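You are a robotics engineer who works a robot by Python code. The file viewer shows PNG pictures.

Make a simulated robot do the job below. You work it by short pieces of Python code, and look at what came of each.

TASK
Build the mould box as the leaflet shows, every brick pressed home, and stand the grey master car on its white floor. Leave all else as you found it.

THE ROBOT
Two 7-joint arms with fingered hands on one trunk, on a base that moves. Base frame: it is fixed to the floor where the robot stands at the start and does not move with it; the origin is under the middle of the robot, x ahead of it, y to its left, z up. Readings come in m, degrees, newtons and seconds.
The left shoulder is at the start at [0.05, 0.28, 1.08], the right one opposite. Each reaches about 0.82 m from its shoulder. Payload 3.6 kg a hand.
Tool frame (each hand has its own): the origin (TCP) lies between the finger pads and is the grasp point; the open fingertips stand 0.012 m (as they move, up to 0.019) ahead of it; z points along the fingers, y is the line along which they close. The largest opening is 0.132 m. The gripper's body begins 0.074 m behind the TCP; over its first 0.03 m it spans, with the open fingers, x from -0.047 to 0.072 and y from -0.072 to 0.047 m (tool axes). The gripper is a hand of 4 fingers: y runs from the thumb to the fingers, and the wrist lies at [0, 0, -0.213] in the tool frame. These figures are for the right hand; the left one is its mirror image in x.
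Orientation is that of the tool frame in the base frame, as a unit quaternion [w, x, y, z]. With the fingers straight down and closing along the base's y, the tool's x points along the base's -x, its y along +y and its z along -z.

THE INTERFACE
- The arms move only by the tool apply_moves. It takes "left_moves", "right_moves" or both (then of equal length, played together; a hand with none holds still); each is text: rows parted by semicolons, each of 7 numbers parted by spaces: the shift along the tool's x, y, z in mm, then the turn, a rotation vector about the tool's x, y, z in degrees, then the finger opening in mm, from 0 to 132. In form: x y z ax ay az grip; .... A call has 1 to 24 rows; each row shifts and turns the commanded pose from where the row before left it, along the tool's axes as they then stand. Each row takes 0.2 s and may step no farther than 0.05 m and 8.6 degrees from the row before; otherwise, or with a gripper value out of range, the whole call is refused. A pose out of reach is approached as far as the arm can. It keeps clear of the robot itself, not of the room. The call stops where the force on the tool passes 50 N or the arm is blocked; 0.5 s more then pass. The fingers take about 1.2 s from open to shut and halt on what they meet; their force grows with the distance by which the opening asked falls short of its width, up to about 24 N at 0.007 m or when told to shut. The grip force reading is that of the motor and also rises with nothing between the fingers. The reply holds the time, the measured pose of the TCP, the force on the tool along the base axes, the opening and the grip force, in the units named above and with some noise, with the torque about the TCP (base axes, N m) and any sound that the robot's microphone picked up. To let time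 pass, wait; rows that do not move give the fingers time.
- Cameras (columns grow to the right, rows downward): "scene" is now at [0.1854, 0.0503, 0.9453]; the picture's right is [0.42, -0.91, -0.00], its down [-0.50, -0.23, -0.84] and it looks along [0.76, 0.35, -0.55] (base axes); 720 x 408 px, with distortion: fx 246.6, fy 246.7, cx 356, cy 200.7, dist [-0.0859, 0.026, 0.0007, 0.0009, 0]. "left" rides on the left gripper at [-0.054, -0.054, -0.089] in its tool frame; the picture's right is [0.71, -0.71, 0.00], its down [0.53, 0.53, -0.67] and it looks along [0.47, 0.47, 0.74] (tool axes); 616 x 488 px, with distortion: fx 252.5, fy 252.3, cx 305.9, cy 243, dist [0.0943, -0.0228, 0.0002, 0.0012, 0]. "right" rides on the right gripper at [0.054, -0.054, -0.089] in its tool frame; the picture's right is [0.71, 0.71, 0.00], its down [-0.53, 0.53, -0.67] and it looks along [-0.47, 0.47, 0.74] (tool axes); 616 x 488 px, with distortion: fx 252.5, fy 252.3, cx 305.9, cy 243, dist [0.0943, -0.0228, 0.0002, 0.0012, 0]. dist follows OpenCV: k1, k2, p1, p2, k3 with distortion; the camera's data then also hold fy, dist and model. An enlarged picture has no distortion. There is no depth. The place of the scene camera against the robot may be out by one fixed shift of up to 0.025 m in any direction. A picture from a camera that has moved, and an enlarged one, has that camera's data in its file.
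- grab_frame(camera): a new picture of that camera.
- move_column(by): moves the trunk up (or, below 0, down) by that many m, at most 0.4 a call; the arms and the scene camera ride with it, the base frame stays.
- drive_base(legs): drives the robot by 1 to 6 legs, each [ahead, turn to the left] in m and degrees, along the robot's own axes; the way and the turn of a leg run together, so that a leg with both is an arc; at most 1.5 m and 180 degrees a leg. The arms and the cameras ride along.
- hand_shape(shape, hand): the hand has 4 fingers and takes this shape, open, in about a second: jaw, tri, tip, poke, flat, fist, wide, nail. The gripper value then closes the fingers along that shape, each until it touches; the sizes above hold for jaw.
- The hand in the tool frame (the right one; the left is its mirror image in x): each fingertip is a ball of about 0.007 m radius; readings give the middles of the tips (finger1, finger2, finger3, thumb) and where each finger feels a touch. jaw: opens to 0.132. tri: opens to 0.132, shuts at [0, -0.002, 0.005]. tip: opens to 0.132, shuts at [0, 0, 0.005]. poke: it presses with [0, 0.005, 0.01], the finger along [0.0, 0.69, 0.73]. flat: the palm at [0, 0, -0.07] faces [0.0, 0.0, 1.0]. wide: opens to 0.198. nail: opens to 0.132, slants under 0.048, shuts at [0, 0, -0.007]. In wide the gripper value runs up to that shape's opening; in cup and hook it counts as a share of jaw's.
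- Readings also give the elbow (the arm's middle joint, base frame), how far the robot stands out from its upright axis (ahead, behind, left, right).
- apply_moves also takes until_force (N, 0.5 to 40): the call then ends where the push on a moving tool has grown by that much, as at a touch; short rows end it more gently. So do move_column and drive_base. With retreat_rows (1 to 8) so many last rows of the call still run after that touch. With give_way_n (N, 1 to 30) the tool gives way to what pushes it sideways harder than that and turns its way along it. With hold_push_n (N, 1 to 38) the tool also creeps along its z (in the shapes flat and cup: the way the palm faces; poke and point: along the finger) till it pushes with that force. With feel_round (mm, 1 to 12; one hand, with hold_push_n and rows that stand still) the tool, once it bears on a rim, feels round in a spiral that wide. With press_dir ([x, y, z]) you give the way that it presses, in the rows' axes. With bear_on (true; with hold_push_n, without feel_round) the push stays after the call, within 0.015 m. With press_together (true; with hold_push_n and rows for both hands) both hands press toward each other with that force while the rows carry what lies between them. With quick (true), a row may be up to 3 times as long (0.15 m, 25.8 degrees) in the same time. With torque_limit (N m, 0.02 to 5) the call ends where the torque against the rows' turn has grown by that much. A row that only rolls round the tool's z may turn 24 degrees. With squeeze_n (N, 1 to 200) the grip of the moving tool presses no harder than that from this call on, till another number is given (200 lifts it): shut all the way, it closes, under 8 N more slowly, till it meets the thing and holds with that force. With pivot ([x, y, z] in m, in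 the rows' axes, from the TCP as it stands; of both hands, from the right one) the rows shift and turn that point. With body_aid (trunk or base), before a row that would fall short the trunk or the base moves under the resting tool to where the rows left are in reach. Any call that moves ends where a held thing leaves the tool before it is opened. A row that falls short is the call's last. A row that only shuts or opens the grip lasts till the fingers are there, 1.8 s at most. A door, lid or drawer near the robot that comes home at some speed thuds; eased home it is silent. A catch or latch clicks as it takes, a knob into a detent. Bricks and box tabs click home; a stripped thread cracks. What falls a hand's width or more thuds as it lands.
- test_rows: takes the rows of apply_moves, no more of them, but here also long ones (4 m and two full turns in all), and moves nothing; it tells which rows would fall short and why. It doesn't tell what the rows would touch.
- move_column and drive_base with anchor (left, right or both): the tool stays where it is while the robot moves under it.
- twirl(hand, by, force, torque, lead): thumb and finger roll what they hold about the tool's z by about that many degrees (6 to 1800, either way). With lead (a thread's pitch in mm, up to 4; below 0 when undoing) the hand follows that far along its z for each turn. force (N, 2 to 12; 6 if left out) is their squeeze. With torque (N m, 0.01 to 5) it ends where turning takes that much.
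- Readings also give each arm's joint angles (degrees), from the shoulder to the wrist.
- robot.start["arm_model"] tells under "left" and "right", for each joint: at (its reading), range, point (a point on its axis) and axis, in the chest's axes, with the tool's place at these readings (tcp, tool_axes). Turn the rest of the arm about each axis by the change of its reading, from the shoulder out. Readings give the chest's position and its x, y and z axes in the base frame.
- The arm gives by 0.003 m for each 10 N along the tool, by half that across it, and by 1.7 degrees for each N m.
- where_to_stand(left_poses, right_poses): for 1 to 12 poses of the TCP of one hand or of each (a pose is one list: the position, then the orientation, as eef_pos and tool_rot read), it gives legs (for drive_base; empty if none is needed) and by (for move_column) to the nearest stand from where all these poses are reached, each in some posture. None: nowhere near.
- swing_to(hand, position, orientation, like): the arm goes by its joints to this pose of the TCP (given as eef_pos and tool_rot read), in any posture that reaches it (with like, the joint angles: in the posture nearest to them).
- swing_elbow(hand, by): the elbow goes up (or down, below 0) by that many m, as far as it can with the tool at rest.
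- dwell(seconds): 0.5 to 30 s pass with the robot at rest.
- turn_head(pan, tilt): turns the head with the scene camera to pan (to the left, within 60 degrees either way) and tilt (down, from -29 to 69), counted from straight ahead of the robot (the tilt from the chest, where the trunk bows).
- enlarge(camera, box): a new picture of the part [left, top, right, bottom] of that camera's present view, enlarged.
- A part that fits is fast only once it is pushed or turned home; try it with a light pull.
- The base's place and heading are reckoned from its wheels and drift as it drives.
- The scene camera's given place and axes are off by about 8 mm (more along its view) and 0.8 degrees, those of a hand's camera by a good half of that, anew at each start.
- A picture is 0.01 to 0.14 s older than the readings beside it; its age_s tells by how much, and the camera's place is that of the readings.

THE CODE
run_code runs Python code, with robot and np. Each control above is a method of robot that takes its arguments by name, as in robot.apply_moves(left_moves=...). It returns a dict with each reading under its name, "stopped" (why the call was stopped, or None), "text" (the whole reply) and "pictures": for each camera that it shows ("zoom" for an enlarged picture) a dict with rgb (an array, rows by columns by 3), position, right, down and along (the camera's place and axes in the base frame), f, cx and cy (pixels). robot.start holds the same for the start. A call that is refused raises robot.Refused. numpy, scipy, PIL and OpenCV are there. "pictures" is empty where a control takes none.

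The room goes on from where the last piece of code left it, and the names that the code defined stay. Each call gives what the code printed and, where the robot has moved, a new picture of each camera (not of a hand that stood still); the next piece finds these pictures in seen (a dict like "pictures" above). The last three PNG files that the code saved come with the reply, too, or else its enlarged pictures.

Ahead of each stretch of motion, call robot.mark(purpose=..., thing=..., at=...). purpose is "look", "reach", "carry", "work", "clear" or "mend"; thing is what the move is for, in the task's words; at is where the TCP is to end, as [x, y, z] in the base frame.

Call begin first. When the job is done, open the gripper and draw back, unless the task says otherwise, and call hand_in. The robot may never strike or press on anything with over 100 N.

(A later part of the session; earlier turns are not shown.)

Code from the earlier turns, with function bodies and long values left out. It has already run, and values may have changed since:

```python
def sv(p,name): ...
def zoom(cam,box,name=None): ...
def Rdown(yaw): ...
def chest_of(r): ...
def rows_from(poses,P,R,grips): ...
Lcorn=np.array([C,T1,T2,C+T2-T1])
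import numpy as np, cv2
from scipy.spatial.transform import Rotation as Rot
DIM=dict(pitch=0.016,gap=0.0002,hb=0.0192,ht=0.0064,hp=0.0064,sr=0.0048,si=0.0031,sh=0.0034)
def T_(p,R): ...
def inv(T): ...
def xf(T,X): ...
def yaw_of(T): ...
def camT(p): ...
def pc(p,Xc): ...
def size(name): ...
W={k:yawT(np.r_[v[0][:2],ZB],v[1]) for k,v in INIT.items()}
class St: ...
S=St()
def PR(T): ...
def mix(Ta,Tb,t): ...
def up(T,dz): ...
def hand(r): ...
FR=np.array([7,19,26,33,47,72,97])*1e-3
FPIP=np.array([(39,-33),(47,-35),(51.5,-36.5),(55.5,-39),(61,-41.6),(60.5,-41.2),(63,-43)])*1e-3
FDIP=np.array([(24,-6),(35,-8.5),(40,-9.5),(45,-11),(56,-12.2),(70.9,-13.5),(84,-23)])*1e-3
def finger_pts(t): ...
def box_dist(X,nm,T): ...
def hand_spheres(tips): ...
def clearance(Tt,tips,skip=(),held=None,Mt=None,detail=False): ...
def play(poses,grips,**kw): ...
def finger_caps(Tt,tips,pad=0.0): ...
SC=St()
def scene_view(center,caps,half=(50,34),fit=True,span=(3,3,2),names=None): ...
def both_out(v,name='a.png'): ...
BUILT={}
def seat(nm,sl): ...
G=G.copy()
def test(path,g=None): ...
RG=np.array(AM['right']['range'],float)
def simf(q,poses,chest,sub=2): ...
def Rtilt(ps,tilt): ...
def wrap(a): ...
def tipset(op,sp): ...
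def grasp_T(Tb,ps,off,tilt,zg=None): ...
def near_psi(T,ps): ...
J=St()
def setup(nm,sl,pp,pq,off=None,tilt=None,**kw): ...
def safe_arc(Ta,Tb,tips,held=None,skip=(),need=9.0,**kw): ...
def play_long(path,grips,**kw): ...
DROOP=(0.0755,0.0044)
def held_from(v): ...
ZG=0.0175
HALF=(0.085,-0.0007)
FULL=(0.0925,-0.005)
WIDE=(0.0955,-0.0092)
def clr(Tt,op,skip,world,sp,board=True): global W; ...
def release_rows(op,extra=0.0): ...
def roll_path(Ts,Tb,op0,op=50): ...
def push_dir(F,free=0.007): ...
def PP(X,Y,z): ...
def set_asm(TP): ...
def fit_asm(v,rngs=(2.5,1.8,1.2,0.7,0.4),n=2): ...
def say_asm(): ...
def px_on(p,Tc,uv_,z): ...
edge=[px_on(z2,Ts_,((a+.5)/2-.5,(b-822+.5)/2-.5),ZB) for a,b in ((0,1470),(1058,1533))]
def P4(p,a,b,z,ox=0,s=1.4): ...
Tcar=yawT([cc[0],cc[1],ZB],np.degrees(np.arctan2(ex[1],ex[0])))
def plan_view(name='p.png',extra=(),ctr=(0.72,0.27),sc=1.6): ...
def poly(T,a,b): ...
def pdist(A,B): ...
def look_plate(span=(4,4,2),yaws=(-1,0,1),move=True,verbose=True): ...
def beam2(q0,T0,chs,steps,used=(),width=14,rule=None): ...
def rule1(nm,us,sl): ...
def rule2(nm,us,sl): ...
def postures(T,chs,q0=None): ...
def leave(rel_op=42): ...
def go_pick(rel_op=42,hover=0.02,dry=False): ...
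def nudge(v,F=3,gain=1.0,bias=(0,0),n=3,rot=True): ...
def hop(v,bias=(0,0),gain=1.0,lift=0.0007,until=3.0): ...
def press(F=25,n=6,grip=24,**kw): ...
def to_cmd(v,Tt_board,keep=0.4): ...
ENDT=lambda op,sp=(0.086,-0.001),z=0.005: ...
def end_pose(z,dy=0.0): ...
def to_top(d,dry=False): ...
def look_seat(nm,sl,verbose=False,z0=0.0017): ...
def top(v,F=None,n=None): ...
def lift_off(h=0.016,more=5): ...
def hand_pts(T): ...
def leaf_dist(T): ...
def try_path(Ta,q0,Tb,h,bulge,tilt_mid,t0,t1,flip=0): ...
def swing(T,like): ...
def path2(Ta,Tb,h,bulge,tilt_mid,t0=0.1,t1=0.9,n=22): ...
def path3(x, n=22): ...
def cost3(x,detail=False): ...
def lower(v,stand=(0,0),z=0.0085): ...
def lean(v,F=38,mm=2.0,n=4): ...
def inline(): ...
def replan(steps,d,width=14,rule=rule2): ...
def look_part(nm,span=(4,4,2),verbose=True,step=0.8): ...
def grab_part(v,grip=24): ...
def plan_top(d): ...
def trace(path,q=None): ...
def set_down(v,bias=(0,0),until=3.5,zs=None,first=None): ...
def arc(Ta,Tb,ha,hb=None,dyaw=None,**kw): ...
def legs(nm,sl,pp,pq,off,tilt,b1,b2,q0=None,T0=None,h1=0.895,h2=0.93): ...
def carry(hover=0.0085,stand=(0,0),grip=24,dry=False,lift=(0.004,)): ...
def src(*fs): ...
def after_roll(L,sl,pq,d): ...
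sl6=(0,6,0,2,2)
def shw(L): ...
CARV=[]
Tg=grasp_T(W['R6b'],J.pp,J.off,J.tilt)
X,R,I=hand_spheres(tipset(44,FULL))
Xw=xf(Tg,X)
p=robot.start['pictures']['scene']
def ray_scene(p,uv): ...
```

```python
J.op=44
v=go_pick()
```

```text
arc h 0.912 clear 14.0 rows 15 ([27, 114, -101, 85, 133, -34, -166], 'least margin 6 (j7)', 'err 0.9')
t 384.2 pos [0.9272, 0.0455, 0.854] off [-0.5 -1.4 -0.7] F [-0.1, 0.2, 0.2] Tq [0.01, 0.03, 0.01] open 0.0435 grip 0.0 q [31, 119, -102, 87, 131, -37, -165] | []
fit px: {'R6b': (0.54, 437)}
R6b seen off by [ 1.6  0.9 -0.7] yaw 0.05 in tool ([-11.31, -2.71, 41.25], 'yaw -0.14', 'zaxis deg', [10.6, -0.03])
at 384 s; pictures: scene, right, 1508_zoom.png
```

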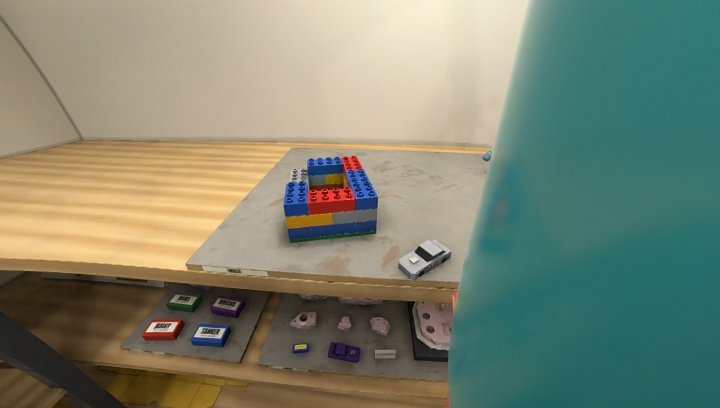

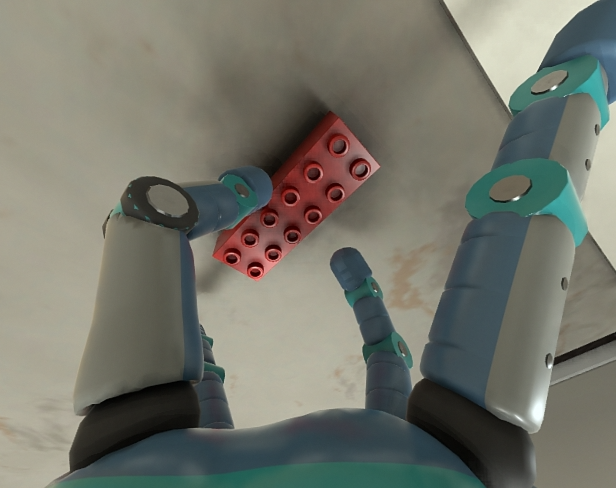

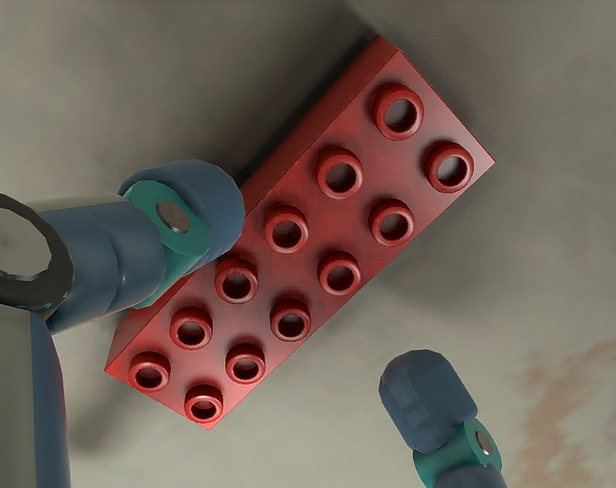

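```python
Tc_=to_cmd(v,grasp_T(W[J.nm],J.pp,J.off,J.tilt,J.zg)); h=S.cmd[2,3]-Tc_[2,3]
r=play([PR(up(Tc_,h*k)) for k in (0.55,0.2,0.03,0)],J.op)
v=None
if np.linalg.norm(r['right_wrist_force'])<2 and not r['stopped'] and not r.get('right_touch'):
    r=play([PR(Tc_)],24); hand(r); tc=r.get('right_touch')
    v=look_part(J.nm,span=(4.8,4.8,2.4)); held_from(v)
    if tc and tc[1] and tc[3] and max(tc[1][2],tc[3][2])<0.0065:
        v=carry(hover=0.009,stand=(0.005,0.005))
```

```text
t 385.2 pos [0.9279, 0.0466, 0.8347] off [-1.3 -1.9  0.6] F [-0.2, 0.0, 0.3] Tq [-0.01, 0.0, -0.02] open 0.0435 grip 0.1 q [30, 116, -103, 85, 132, -35, -166] | []
t 386.5 pos [0.9279, 0.047, 0.8342] off [-1.3 -1.5  0.1] F [1.1, 0.1, 0.6] Tq [-0.02, -0.01, 0.0] open 0.0288 grip 16.6 q [30, 116, -103, 85, 132, -35, -165] | ['right_mean force: [0.02, 0.08, 0.27]', 'right_touch: [-, [0.0002, 0.0169, 0.0036], -, [-0.0001, -0.0155, 0.0044]]']
t 386.5 open 0.0288 grip 16.6 tips [[86.6, 0.8, -1.6], [-0.5, 21.2, 4.1], [-85.1, 0.5, -0.8], [-0.1, -18.7, 4.9]] touch [None, [0.0002, 0.0169, 0.0036], None, [-0.0001, -0.0155, 0.0044]]
fit px: {'R6b': (0.49, 409)}
R6b seen off by [-0.7  1.1 -0.2] yaw -0.68 in tool ([-6.57, 1.09, 20.5], 'yaw 0.64', 'zaxis deg', [10.63, -0.03])
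arc h 0.939 clear 11.2 rows 19 ([48, 74, -54, 100, 92, -83, -8], 'least margin 6 (j7)', 'err 0.7')
t 390.7 pos [0.5697, 0.4258, 0.8879] off [-1.5  0.   0.5] F [-0.4, -0.6, -0.2] Tq [0.01, 0.06, -0.04] open 0.0279 grip 14.3 q [48, 74, -51, 101, 93, -86, -7] | ['right_touch: [-, [0.0001, 0.0171, 0.005], -, [0.0001, -0.0154, 0.0047]]']
t 390.7 open 0.0279 grip 14.3 tips [[75.2, 0.0, 3.3], [-0.4, 19.5, 4.7], [-80.9, -0.5, 2.4], [-0.1, -18.7, 4.9]] touch [None, [0.0001, 0.0171, 0.005], None, [0.0001, -0.0154, 0.0047]]
coarse [-3.  1.  0.] 0.653 0.771
fit px: {'B4b': (0.43, 181), 'Y4b': (0.4, 33), 'G4b': (0.4, 30), 'G6': (0.4, 183), 'B4d': (0.69, 337), 'B6a': (0.08, 15), 'T4b': (0.19, 126), 'T4c': (0.26, 59), 'T4a': (0.23, 122), 'Y6': (0.26, 25), 'R4c': (0.63, 160), 'R4d': (0.8, 5), 'B6b': (0.24, 14), 'Y4a': (0.48, 5), 'R4b': (0.7, 14), 'B4c': (0.2, 5)}
fit px: {'R6b': (0.35, 780)}
held moved by ([0.2, 0.5, 0.2], [0.32, -0.71, 0.29])
vision-cmd ([1.7, -0.5, -0.9], [0.08, 0.14, -0.11]) in tool ([-6.34, 0.54, 20.37], 'yaw 0.35', 'zaxis deg', [9.92, 0.28])
R6b vs slot: mm [5.82 3.07 8.28] yaw 0.17 tilt [0.77 0.17]
at 391 s; pictures: scene, right, a.png
```

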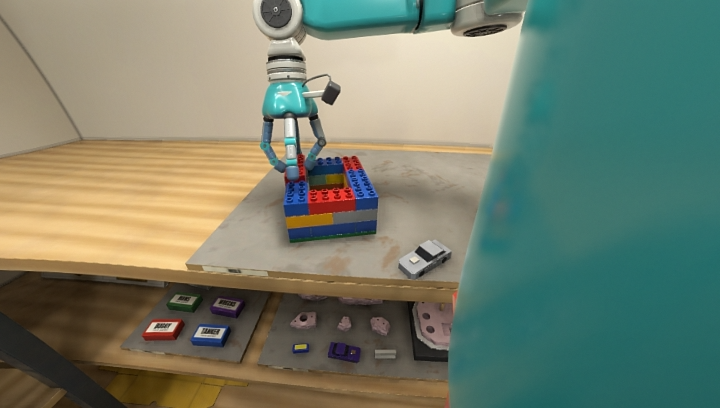

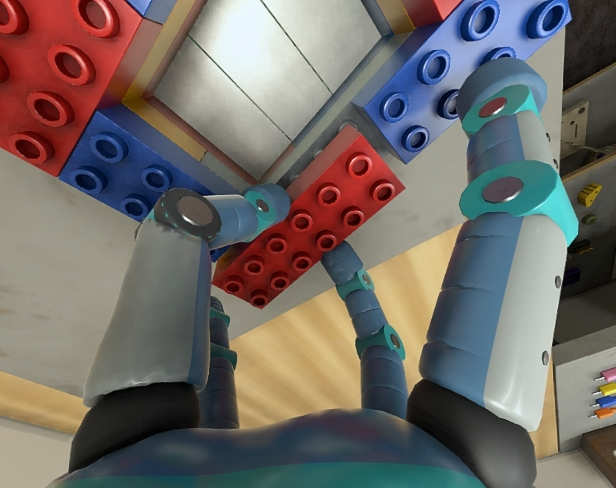

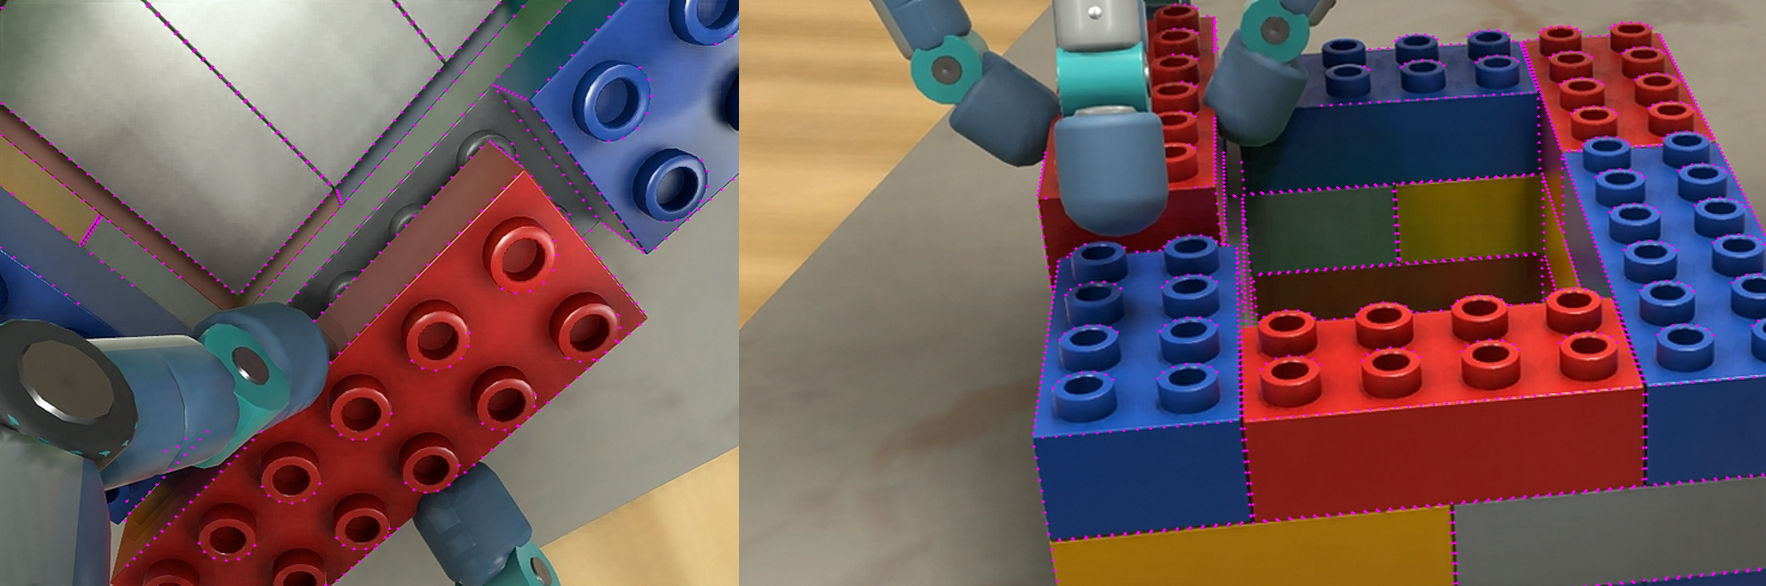

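```python
J.click=False
v=set_down(v,first=(1.5,1.0)); print(inline()); both_out(v)
```

```text
t 392.9 pos [0.5691, 0.4202, 0.8817] off [1.7 0.6 2.3] F [-0.2, -2.0, 2.4] Tq [-0.05, -0.01, 0.03] open 0.0284 grip 14.9 q [47, 75, -51, 103, 92, -84, -5] | ['right_touch: [-, [-0.0001, 0.0164, 0.0041], -, [0.0005, -0.0143, 0.0054]]', "stopped in row 8 (right hand): the force on the tool changed by as much as was asked; the commanded pose now lies on the row's line, as far along as the tool got"]
R6b vs slot: mm [ 0.01 -0.07  3.5 ] yaw -0.01 tilt [-0.11  0.05]
([-6.21, 0.4, 19.99], 'yaw 0.42', 'zaxis deg', [9.94, 0.25])
True
at 393 s; pictures: scene, right, a.png
```

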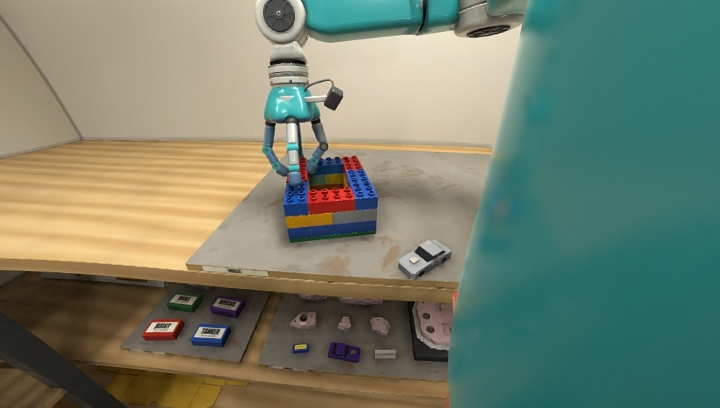

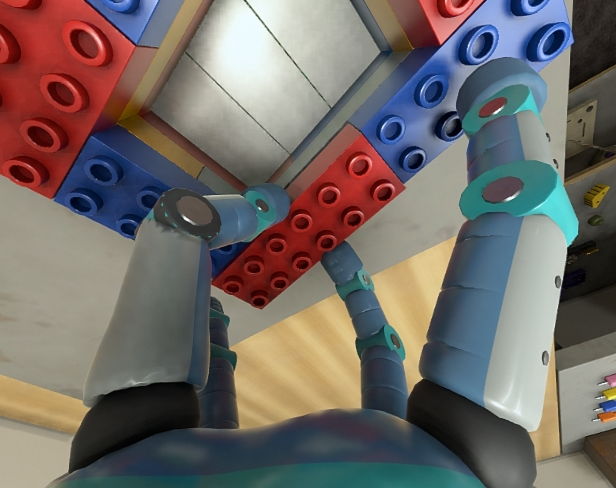

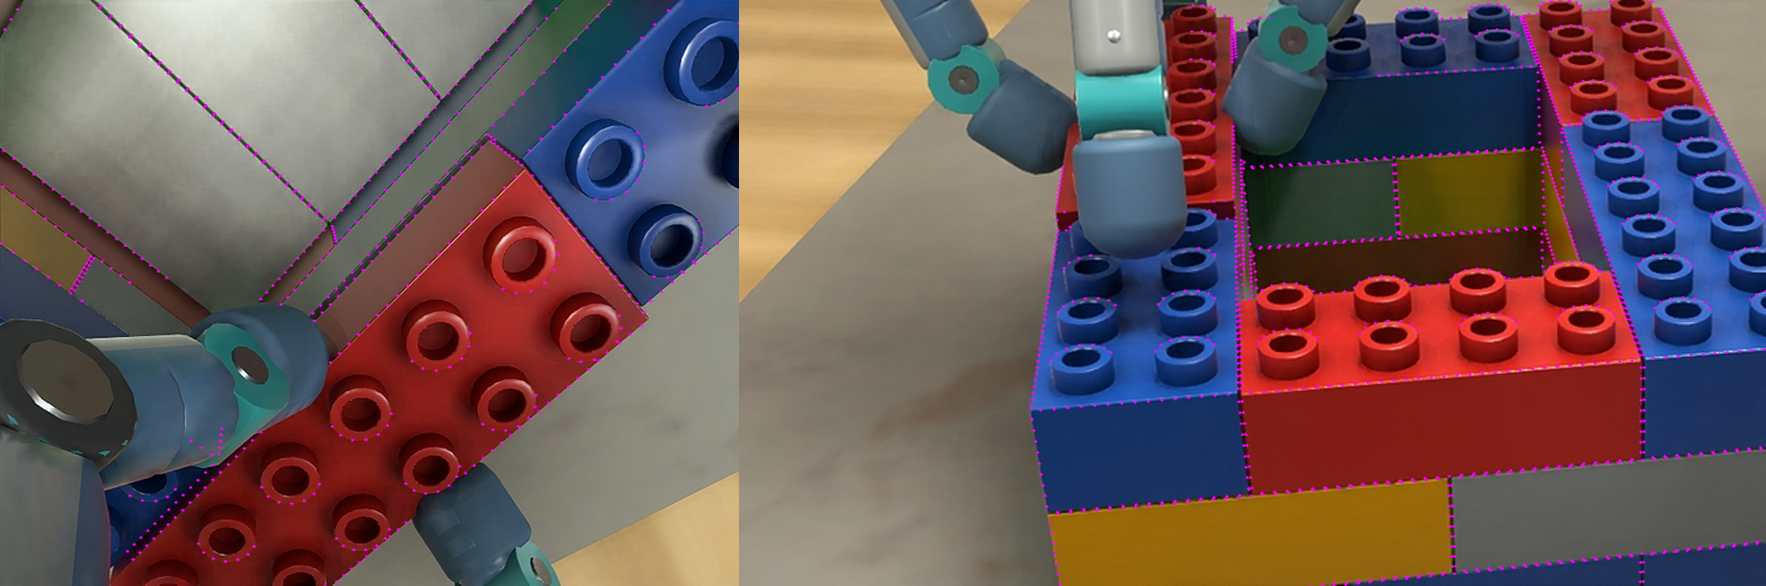

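```python
def plan_top(d):
    J.pe=near_psi(W['P']@J.sl,J.pq)+d; J.eop=53 if J.nm[1]=='6' else 21; best=None
    for te in (0,1.5,-1.5,3.5,-3.5):
        J.te=te; T=up(end_pose(0),-0.0035); X,R,I=hand_spheres(ENDT(J.eop,(0.084,0.0),0.0018)); m=(I==0)|(I==2); Xw=xf(T,X[m])
        c=min((box_dist(Xw,k,W[k])-R[m]).min() for k in W if k!=J.nm)*1e3
        sc=min(c,3.5)-abs(te)*0.1
        if best is None or sc>best[0]: best=(sc,te,c)
    J.te=best[1]; print('top press psi %.1f tilt %.1f idle clear %.1f'%(wrap(J.pe),J.te,best[2]))
v=to_top(90)
if v and inline(): v=top(v)
print(J.click)
```

```text
top press psi -143.8 tilt 3.5 idle clear 3.9
([53, 75, -56, 109, 84, -87, -87], 'least margin 28 (j6)', 'err 0.2') [(5.8, 'R6b'), (9.3, 'R6b'), (12.5, 'R6b'), (12.5, 'R6b'), (9.1, 'B4b'), (7.0, 'R6b'), (5.5, 'R6b'), (4.6, 'R6b'), (4.7, 'R6b')]
t 396.3 pos [0.5703, 0.4223, 0.8985] off [-0.2 -0.  -0.5] F [0.3, -0.8, 0.8] Tq [-0.02, 0.0, 0.01] open 0.0539 grip 0.0 q [52, 75, -55, 110, 84, -88, -86] | []
R6b vs slot: mm [ 0.01 -0.13  3.46] yaw -0.03 tilt [-0.18  0.17]
tool over slot [ 0.1 -0.8 40.9]
t 396.9 pos [0.5706, 0.4249, 0.8938] off [ 0.9  1.7 -0.1] F [0.4, -0.9, 0.6] Tq [-0.02, -0.04, -0.06] open 0.0539 grip 0.0 q [51, 75, -55, 109, 83, -88, -86] | ['right_touch: [-, -, -, [-0.0042, -0.037, 0.0111]]']
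t 399.0 pos [0.567, 0.4219, 0.885] off [-2.7 -1.3 -8.9] F [-0.3, -1.8, 35.4] Tq [0.06, -0.09, 0.05] open 0.0536 grip 4.0 q [50, 74, -55, 110, 81, -86, -86] | ['right_mean force: [-0.53, -0.93, 26.8]', 'right_touch: [-, [-0.0012, 0.0259, 0.0069], -, [-0.0006, -0.0278, 0.0085]]']
t 399.0 open 0.0536 grip 4.0 tips [[84.2, -0.4, 0.3], [-0.3, 27.9, 1.1], [-84.6, 0.0, 0.1], [0.2, -26.8, 1.7]] touch [None, [-0.0012, 0.0259, 0.0069], None, [-0.0006, -0.0278, 0.0085]]
R6b vs slot: mm [-0.06 -0.24  0.6 ] yaw 0.03 tilt [0.02 2.87]
tool over slot [-1.4  1.7 27.9]
False
at 399 s; pictures: scene, right, 1549_zoom.png, 1550_zoom.png, 1552_zoom.png
```

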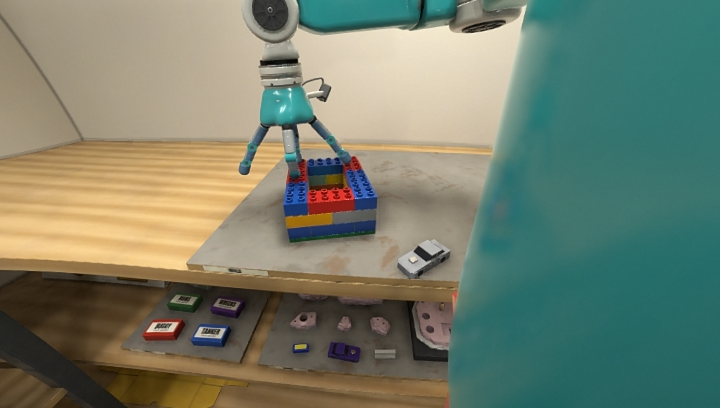

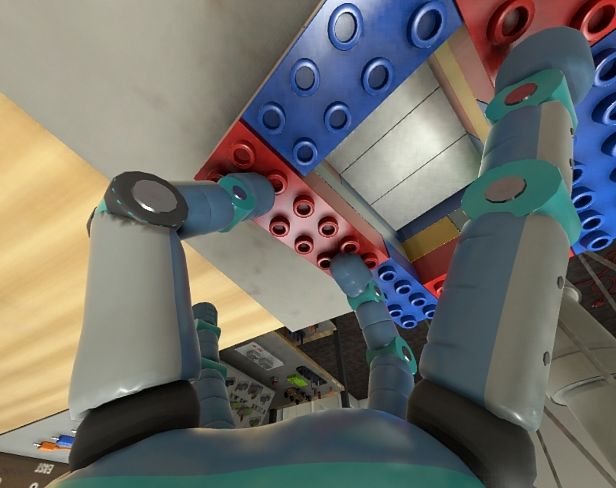

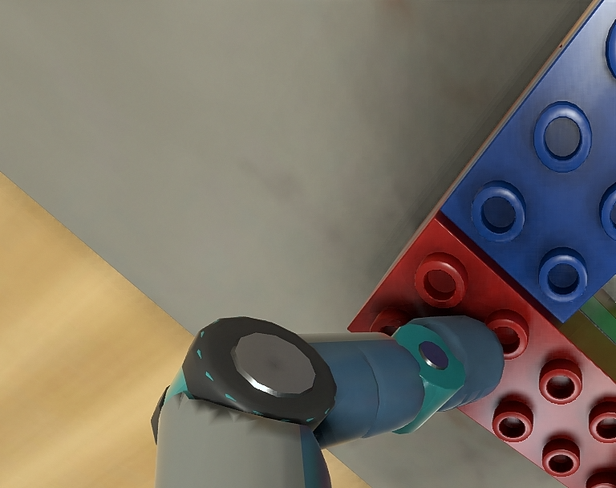

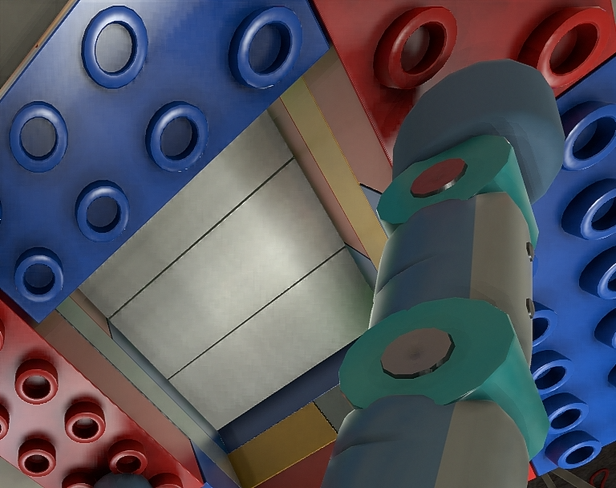

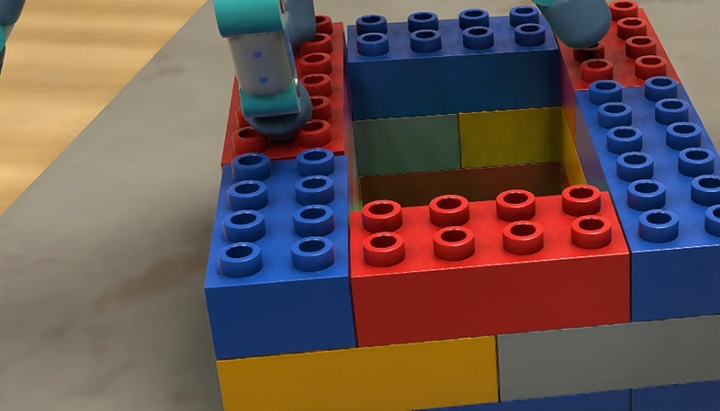

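```python
v=lean(v,mm=2.5); print(J.click)
```

```text
lean [-0.02 -1.  ]
t 400.3 pos [0.569, 0.423, 0.885] off [-2.1  1.9  0. ] F [-2.2, 1.0, 37.2] Tq [0.18, -0.01, 0.04] open 0.0547 grip 5.6 q [50, 75, -55, 110, 81, -85, -86] | ['right_mean force: [-3.16, 1.0, 37.25]', 'right_touch: [-, [-0.0039, 0.0268, 0.008], -, [-0.0028, -0.0269, 0.0081]]', 'heard: click']
t 400.3 open 0.0547 grip 5.6 tips [[79.9, -0.2, 0.7], [-0.3, 27.9, 1.1], [-80.4, 0.0, 2.5], [0.2, -26.8, 1.7]] touch [None, [-0.0039, 0.0268, 0.008], None, [-0.0028, -0.0269, 0.0081]]
R6b vs slot: mm [-0.09 -0.25 -0.14] yaw 0.05 tilt [0.12 0.85]
True
at 400 s; pictures: scene, 1558_zoom.png, 1559_zoom.png, 1561_zoom.png
```

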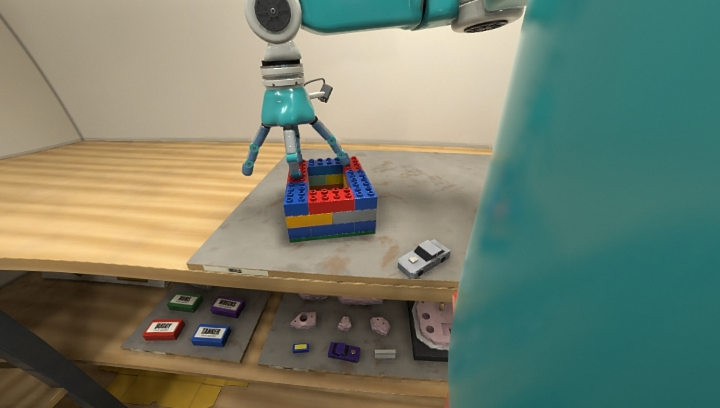

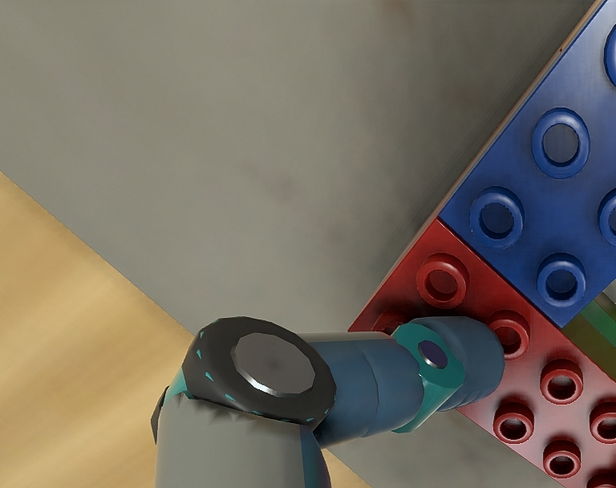

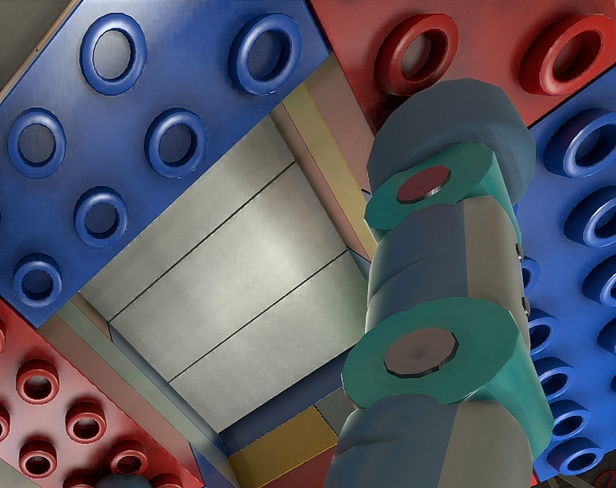

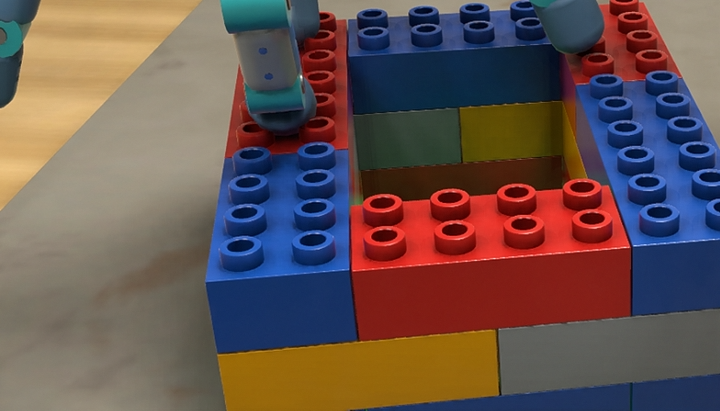

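```python
seat(J.nm,J.sl); v=lift_off(h=0.016,more=3)
vbox=v
```

```text
t 401.3 pos [0.5695, 0.4228, 0.9026] off [ 0.5 -0.2 -0.4] F [0.6, 0.4, -0.2] Tq [-0.01, -0.01, 0.03] open 0.0569 grip 0.0 q [52, 75, -54, 110, 84, -88, -86] | []
t 401.3 open 0.0569 grip 0.0 tips [[95.7, 0.4, -9.4], [-0.3, 34.8, 4.6], [-94.9, 0.1, -8.2], [-0.2, -34.7, 4.6]] touch None
plate [589.6 375.9 816. ] yaw 35.7 slopes [0. 0.] corners [(0, 0, 0.0), (0, 8, 0.0), (10, 0, 0.0), (10, 8, 0.0)]
tool over slot [-1.8 -0.1 44.7]
at 401 s; pictures: scene, right, 1569_zoom.png, 1570_zoom.png, 1571_zoom.png
```

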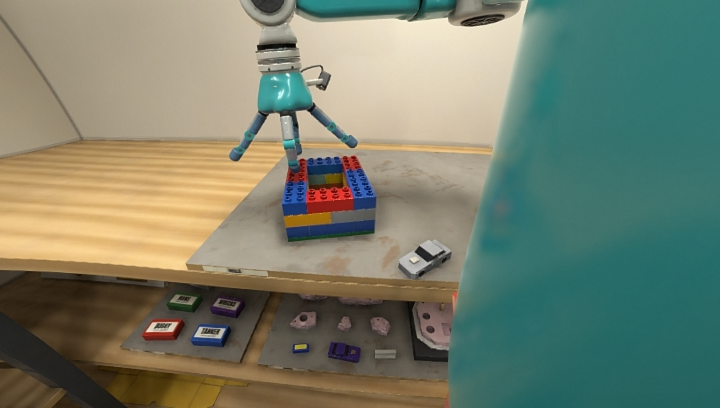

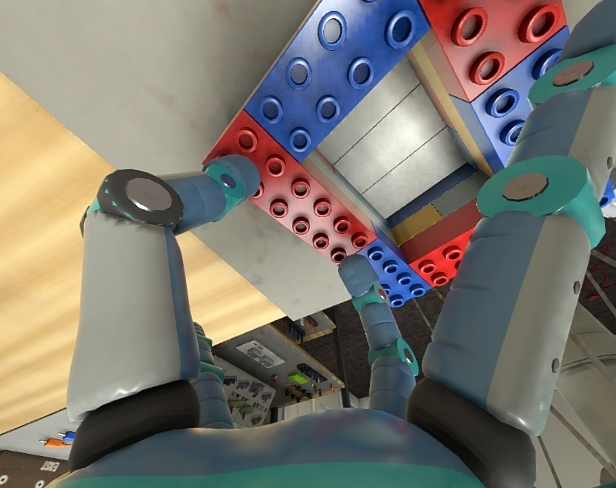

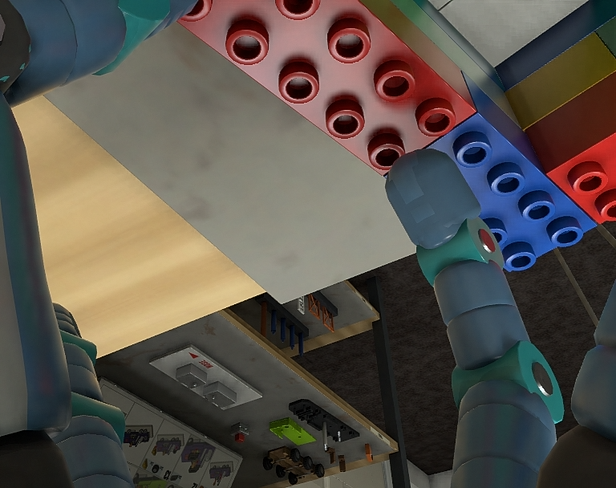

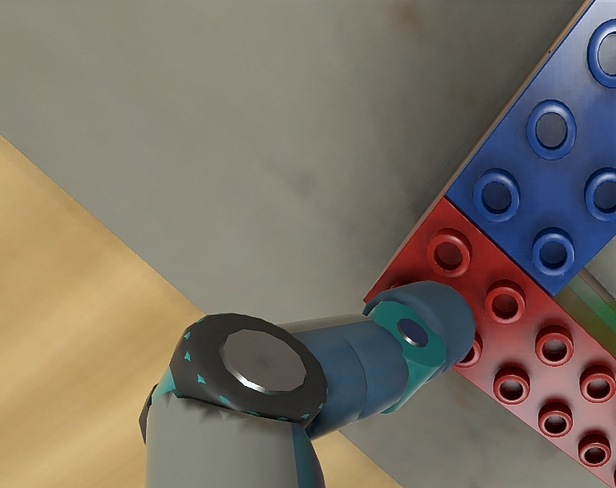

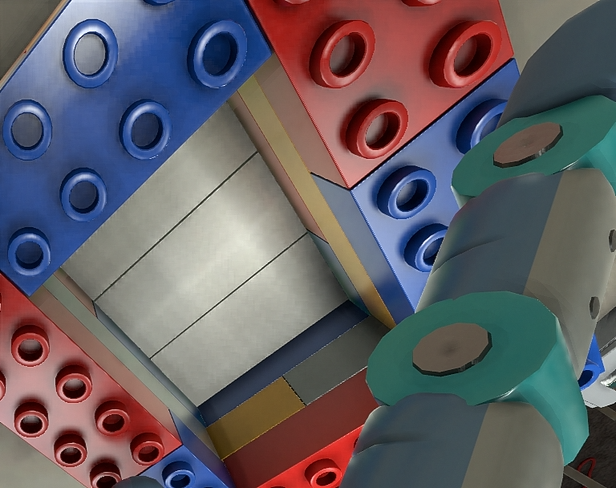

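```python
sv(CARV[0]['p'],'c.png')
zs2=zoom('scene',[390,232,460,285]); sv(zs2,'d.png')
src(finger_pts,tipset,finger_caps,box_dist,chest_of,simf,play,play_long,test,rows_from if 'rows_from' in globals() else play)
print(DIM,DROOP,HALF,FULL,WIDE,ZG); print(np.round(Tcar,4)); print(S.r['chest_position'] if 'chest_position' in S.r else [k for k in S.r])
```

```text
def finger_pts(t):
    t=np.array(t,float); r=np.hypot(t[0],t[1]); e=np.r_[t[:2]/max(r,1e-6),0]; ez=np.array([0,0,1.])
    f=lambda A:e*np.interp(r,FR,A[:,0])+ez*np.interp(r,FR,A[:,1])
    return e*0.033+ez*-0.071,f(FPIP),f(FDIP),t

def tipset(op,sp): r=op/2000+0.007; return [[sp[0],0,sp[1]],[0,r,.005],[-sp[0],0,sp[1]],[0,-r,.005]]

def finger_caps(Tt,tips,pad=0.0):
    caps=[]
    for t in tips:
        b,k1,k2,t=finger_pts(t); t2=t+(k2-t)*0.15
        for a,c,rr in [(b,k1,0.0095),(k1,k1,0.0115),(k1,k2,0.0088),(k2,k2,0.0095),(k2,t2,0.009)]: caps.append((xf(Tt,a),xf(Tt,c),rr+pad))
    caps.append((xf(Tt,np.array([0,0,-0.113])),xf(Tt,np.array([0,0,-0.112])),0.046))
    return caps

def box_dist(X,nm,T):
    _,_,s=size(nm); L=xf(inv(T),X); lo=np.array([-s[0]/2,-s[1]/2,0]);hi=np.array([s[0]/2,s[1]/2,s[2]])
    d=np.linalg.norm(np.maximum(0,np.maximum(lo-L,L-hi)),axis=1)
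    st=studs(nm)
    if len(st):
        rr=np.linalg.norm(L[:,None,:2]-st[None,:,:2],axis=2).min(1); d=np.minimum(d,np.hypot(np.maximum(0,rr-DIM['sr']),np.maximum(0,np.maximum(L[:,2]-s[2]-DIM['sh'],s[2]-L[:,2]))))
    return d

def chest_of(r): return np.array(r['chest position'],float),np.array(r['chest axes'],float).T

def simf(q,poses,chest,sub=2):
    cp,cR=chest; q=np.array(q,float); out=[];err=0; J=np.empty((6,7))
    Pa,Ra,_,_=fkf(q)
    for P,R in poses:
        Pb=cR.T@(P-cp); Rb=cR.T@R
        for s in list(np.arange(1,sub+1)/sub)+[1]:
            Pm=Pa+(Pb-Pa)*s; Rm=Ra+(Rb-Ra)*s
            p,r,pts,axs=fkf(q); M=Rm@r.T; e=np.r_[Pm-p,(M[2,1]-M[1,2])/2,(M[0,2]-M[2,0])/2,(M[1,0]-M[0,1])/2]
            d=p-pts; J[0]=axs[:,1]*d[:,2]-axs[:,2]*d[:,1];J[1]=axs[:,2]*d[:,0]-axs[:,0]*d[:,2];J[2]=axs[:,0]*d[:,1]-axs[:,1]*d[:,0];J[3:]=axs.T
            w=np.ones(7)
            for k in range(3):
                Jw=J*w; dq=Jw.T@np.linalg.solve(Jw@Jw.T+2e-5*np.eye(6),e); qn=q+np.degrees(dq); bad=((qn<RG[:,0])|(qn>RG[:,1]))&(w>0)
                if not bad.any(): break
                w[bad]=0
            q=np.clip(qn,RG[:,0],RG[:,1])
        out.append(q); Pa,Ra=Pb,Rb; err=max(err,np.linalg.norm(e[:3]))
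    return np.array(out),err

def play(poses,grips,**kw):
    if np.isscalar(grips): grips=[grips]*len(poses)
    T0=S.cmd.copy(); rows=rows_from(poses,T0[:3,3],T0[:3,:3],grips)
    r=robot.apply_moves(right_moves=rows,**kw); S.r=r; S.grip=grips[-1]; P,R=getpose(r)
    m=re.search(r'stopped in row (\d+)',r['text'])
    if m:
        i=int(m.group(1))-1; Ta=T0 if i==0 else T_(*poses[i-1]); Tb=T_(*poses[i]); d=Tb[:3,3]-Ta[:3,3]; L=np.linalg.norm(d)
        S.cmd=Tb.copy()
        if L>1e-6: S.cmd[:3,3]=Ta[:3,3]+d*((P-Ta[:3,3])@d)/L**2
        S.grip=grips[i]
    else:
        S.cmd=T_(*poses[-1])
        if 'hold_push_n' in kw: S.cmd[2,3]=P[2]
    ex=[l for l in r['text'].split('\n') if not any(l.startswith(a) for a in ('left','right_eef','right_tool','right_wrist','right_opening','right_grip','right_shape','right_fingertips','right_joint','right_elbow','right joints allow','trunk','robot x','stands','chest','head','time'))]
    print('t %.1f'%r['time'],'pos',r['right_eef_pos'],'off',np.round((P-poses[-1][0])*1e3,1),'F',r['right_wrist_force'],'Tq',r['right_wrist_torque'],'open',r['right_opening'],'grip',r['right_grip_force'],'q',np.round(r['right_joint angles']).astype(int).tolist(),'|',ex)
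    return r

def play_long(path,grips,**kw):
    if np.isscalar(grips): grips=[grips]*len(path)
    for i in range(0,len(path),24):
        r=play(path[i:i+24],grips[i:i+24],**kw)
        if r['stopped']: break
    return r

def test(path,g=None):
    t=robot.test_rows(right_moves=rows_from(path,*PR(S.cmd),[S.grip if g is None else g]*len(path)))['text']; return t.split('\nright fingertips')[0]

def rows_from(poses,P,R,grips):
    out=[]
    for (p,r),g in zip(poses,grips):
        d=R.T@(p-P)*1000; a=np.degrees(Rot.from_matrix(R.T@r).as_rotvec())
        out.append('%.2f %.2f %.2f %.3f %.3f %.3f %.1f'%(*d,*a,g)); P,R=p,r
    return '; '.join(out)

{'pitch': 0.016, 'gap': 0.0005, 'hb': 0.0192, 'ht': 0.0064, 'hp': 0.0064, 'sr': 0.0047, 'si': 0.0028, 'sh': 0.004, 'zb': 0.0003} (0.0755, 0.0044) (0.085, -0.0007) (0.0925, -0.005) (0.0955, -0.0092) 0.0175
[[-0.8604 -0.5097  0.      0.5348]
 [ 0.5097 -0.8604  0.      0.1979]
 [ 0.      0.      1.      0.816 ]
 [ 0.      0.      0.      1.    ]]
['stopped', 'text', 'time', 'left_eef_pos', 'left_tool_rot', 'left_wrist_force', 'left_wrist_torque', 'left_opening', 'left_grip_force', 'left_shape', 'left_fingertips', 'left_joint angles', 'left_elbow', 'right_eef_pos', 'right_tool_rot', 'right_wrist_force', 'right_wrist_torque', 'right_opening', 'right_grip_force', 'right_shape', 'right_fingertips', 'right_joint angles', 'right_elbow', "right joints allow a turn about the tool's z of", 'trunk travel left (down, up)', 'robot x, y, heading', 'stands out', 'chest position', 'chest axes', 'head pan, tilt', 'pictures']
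at 401 s; pictures: c.png, d.png
```

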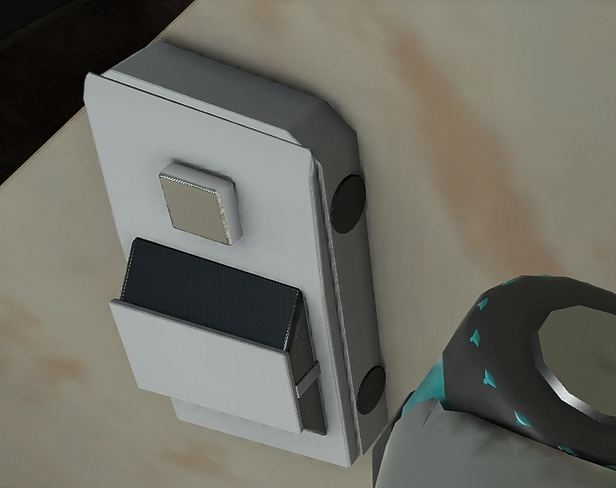

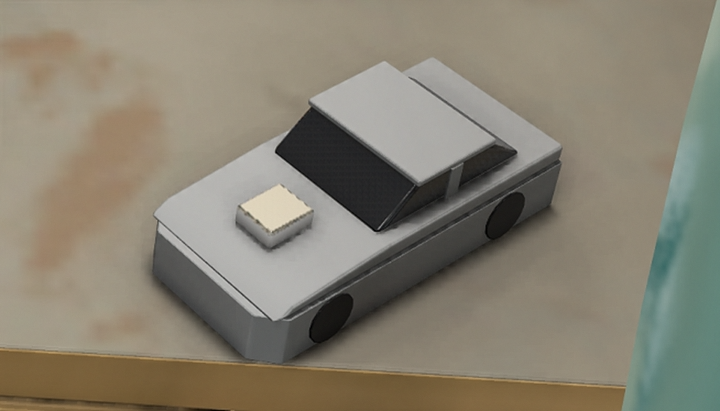

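```python
svw=scene_view(W['P'][:3,3]+[0,0,0.03],vbox['caps'],half=(55,45),span=(5,5,4))
Ts_=SC.D@camT(zs2); Th_=CARV[0]['Tc']; ph=CARV[0]['p']
PT={'roofFR':((309,99),(288,352)),'roofFL':((416,182),(110,300)),'roofRL':((496,140),(138,388)),'roofRR':((385,62),(301,433)),
    'wsR':((275,151),(303,291)),'wsL':((378,232),(134,238)),'deckFR':((154,214),(312,150)),'deckFL':((276,318),(86,73)),'deckRL':((562,147),(180,421)),'deckRR':((432,57),(352,467)),
    'scFR':((238,205),(218,192)),'scFL':((272,233),(160,174)),'scRL':((312,209),(175,229)),'scRR':((279,183),(231,246))}
def ray(p,Tc,uv): d=Tc[:3,:3]@np.array([(uv[0]-p['cx'])/p['f'],(uv[1]-p['cy'])/p['f'],1.]); return Tc[:3,3],d/np.linalg.norm(d)
def tri2(rs):
    A=sum(np.eye(3)-np.outer(d,d) for o,d in rs); b=sum((np.eye(3)-np.outer(d,d))@o for o,d in rs); X=np.linalg.solve(A,b)
    return X,max(np.linalg.norm((np.eye(3)-np.outer(d,d))@(X-o)) for o,d in rs)
XC={}
for k,(a,b) in PT.items():
    X,e=tri2([ray(zs2,Ts_,a),ray(ph,Th_,b)]); XC[k]=X; print(k,np.round(xf(inv(Tcar),X[None])[0]*1e3,1),round(e*1e3,2))
print(FR,FPIP,FDIP); print(S.r['trunk travel left (down, up)'],S.r['chest position'],S.r['chest axes'])
```

```text
roofFR [ 2.  -9.3 20.7] 1.34
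roofFL [ 2.8 14.9 21.4] 1.15
roofRL [-16.3  15.3  21.5] 0.92
roofRR [-16.7  -9.   21. ] 0.96
wsR [ 9.2 -8.7 13.3] 1.04
wsL [ 9.7 14.6 13.9] 1.15
deckFR [ 34.2 -11.3   9.7] 1.26
deckFL [34.6 16.9 10.6] 1.51
deckRL [-33.4  17.3  13.3] 0.77
deckRR [-33.5 -11.4  13. ] 0.98
scFR [26.  -0.9 15.7] 1.28
scFL [25.8  6.6 15.6] 1.24
scRL [16.5  6.4 15.9] 1.08
scRR [16.5 -1.  15.7] 1.08
[0.007 0.019 0.026 0.033 0.047 0.072 0.097] [[ 0.039  -0.033 ]
 [ 0.047  -0.035 ]
 [ 0.0515 -0.0365]
 [ 0.0555 -0.039 ]
 [ 0.061  -0.0416]
 [ 0.0605 -0.0412]
 [ 0.063  -0.043 ]] [[ 0.024  -0.006 ]
 [ 0.035  -0.0085]
 [ 0.04   -0.0095]
 [ 0.045  -0.011 ]
 [ 0.056  -0.0122]
 [ 0.0709 -0.0135]
 [ 0.084  -0.023 ]]
[-0.439, 0.237] [0.164, 0.0459, 1.1617] [[0.0722, 0.9971, -0.0247], [-0.9974, 0.0722, -0.0002], [0.0015, 0.0246, 0.9997]]
at 401 s; pictures: 1575_zoom.png
```

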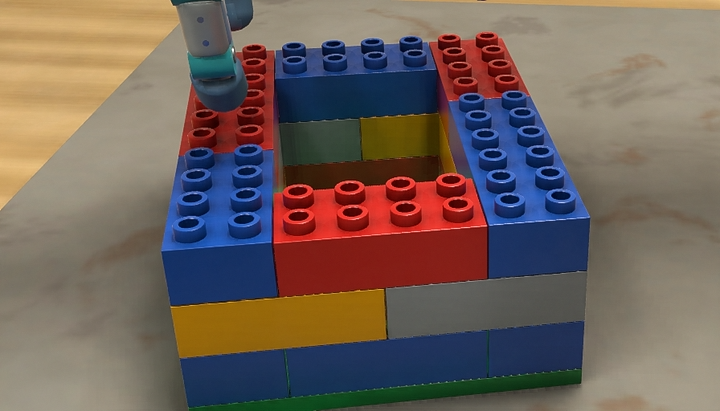

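```python
TOPB=[k for k in BUILT if k in ('R4c','B6b','B4b','R4b','B4d','R6b')]+[k for k in BUILT if k in ('Y6','Y4b','G4a','G6','G4b','Y4a')]
ZF=0.0128  # white floor over the board
def dense(tips,thin=False):
    X=[];R=[];I=[]
    for i,t in enumerate(tips):
        b,k1,k2,t=finger_pts(t)
        rad=[(.0095,.009),(.009,.008),(.008,.007)] if thin else [(.0105,.0115),(.0115,.0095),(.0095,.007)]
        for (a,c),(r0,r1) in zip([(b,k1),(k1,k2),(k2,t)],rad):
            for u in np.linspace(0,1,15): X.append(a+(c-a)*u);R.append(r0+(r1-r0)*u);I.append(i)
    return np.array(X),np.array(R),np.array(I)
def deepest(th,r,ztip,thin,idle=DROOP,dx=0,dy=0,tilt=0):
    """gap under the car (mm) when the first link touches; th = pinch axis against the box's long axis"""
    X,R,I=dense([[idle[0],0,idle[1]],[0,r,.004],[-idle[0],0,idle[1]],[0,-r,.004]],thin); Rr=Rtilt(yaw_of(W['P'])+th,tilt)
    for gap in np.arange(0.045,-0.0031,-0.0005):
        c=xf(W['P'],np.array([[dx,dy,ZF+gap+ztip]]))[0]; Xw=xf(T_(c-Rr[:,2]*0.004,Rr),X)
        d=np.min([box_dist(Xw,k,W[k]) for k in TOPB],axis=0)-R
        if d.min()<0: return round(gap*1e3,1),int(I[d.argmin()])
    return -3,None
for thin in (False,True):
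    print('thin',thin)
    print(' windows',[(th,deepest(th,0.0185,0.019,thin),deepest(th,0.0185,0.019,thin,idle=(0.09,-0.003))) for th in (0,6,10,14,18,22,26)])
    print(' sides',[(th,deepest(90-th,0.0193,0.0165,thin)) for th in (0,10,20,26,30)])
print(xf(inv(W['P']),W['T4a'][:3,3][None]),size('T4a')[2])
```

```text
thin False
 windows [(0, (np.float64(16.5), 0), (np.float64(14.0), 1)), (6, (np.float64(17.5), 2), (np.float64(14.0), 1)), (10, (np.float64(20.0), 0), (np.float64(13.0), 1)), (14, (np.float64(24.0), 0), (np.float64(12.0), 1)), (18, (np.float64(29.5), 0), (np.float64(10.5), 1)), (22, (np.float64(35.5), 2), (np.float64(10.0), 2)), (26, (np.float64(38.0), 0), (np.float64(12.5), 2))]
 sides [(0, (np.float64(44.5), 0)), (10, (np.float64(45.0), 0)), (20, (np.float64(45.0), 0)), (26, (np.float64(45.0), 2)), (30, (np.float64(45.0), 2))]
thin True
 windows [(0, (np.float64(13.0), 0), (np.float64(10.0), 1)), (6, (np.float64(13.5), 2), (np.float64(9.5), 1)), (10, (np.float64(15.0), 0), (np.float64(8.5), 1)), (14, (np.float64(20.0), 0), (np.float64(7.5), 1)), (18, (np.float64(27.5), 0), (np.float64(6.0), 1)), (22, (np.float64(35.5), 2), (np.float64(7.0), 0)), (26, (np.float64(38.0), 0), (np.float64(10.0), 0))]
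 sides [(0, (np.float64(44.5), 0)), (10, (np.float64(45.0), 0)), (20, (np.float64(45.0), 0)), (26, (np.float64(45.0), 2)), (30, (np.float64(45.0), 2))]
[[0.     0.     0.0064]] [0.0635 0.0315 0.0064]
at 401 s; pictures: none, as the robot has not moved
```

```python
chs=chest_of(S.r); q0=np.array(S.r['right_joint angles'])
Tpick=G@T_(xf(Tcar,np.array([[-0.007,0.003,0.023]]))[0],Rdown(149)); Tput=G@T_(xf(W['P'],np.array([[0,0,ZF+0.033]]))[0],Rdown(216))
for dz in (0.06,0.1,0.14,0.18,0.22):
    c2=(chs[0]+[0,0,dz],chs[1]); T0=up(S.cmd,dz)
    p1=[PR(mix(T0,up(Tpick,0.05),k)) for k in np.linspace(0,1,11)[1:]]+[PR(Tpick)]
    q1,e1=simf(q0,p1,c2)
    p2=arc(Tpick,Tput,0.925,a0=0.01,a1=0.004)+[PR(Tput)]; q2,e2=simf(q1[-1],p2,c2); qs=np.vstack([q1,q2]); m=np.minimum(qs-RG[:,0],RG[:,1]-qs).min(0)
    print(dz,q1[-1].round(),q2[-1].round(),'margin',m.round(),round(e1*1e3,1),round(e2*1e3,1))
def quat(R): x,y,z,w=Rot.from_matrix(R).as_quat(); return [w,x,y,z]
print(robot.where_to_stand(right_poses=[list(T[:3,3])+quat(T[:3,:3]) for T in (Tpick,up(Tpick,0.09),up(Tput,0.06),Tput)])['text'][:400])
```

```text
0.06 [-24.  52. -12. 143.  39. -97. -26.] [ 14.  59. -24. 114.  59. -94. -94.] margin [42. 56. 92.  0. 81.  9. 78.] 84.3 33.9
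0.1 [ -29.   25.   -3.  137.   23. -103.  -51.] [   9.   48.  -18.  110.   49.  -97. -102.] margin [37. 48. 90.  1. 81.  1. 70.] 41.4 15.0
0.14 [  6.  74. -63. 132.  34. -64.   3.] [ 35.  70. -67. 105.  64. -63. -84.] margin [72. 63. 80.  3. 82. 30. 88.] 1.1 0.6
0.18 [  5.  69. -64. 124.  31. -62.   1.] [ 34.  65. -70.  99.  62. -59. -85.] margin [71. 66. 77.  9. 82. 30. 87.] 1.0 0.5
0.22 [  3.  64. -64. 115.  29. -58.  -2.] [ 34.  61. -73.  91.  61. -55. -87.] margin [69. 68. 74. 15. 83. 30. 85.] 0.9 0.5
legs: [[-0.075, 0.0]]
by: 0.0
at 401 s; pictures: scene
```

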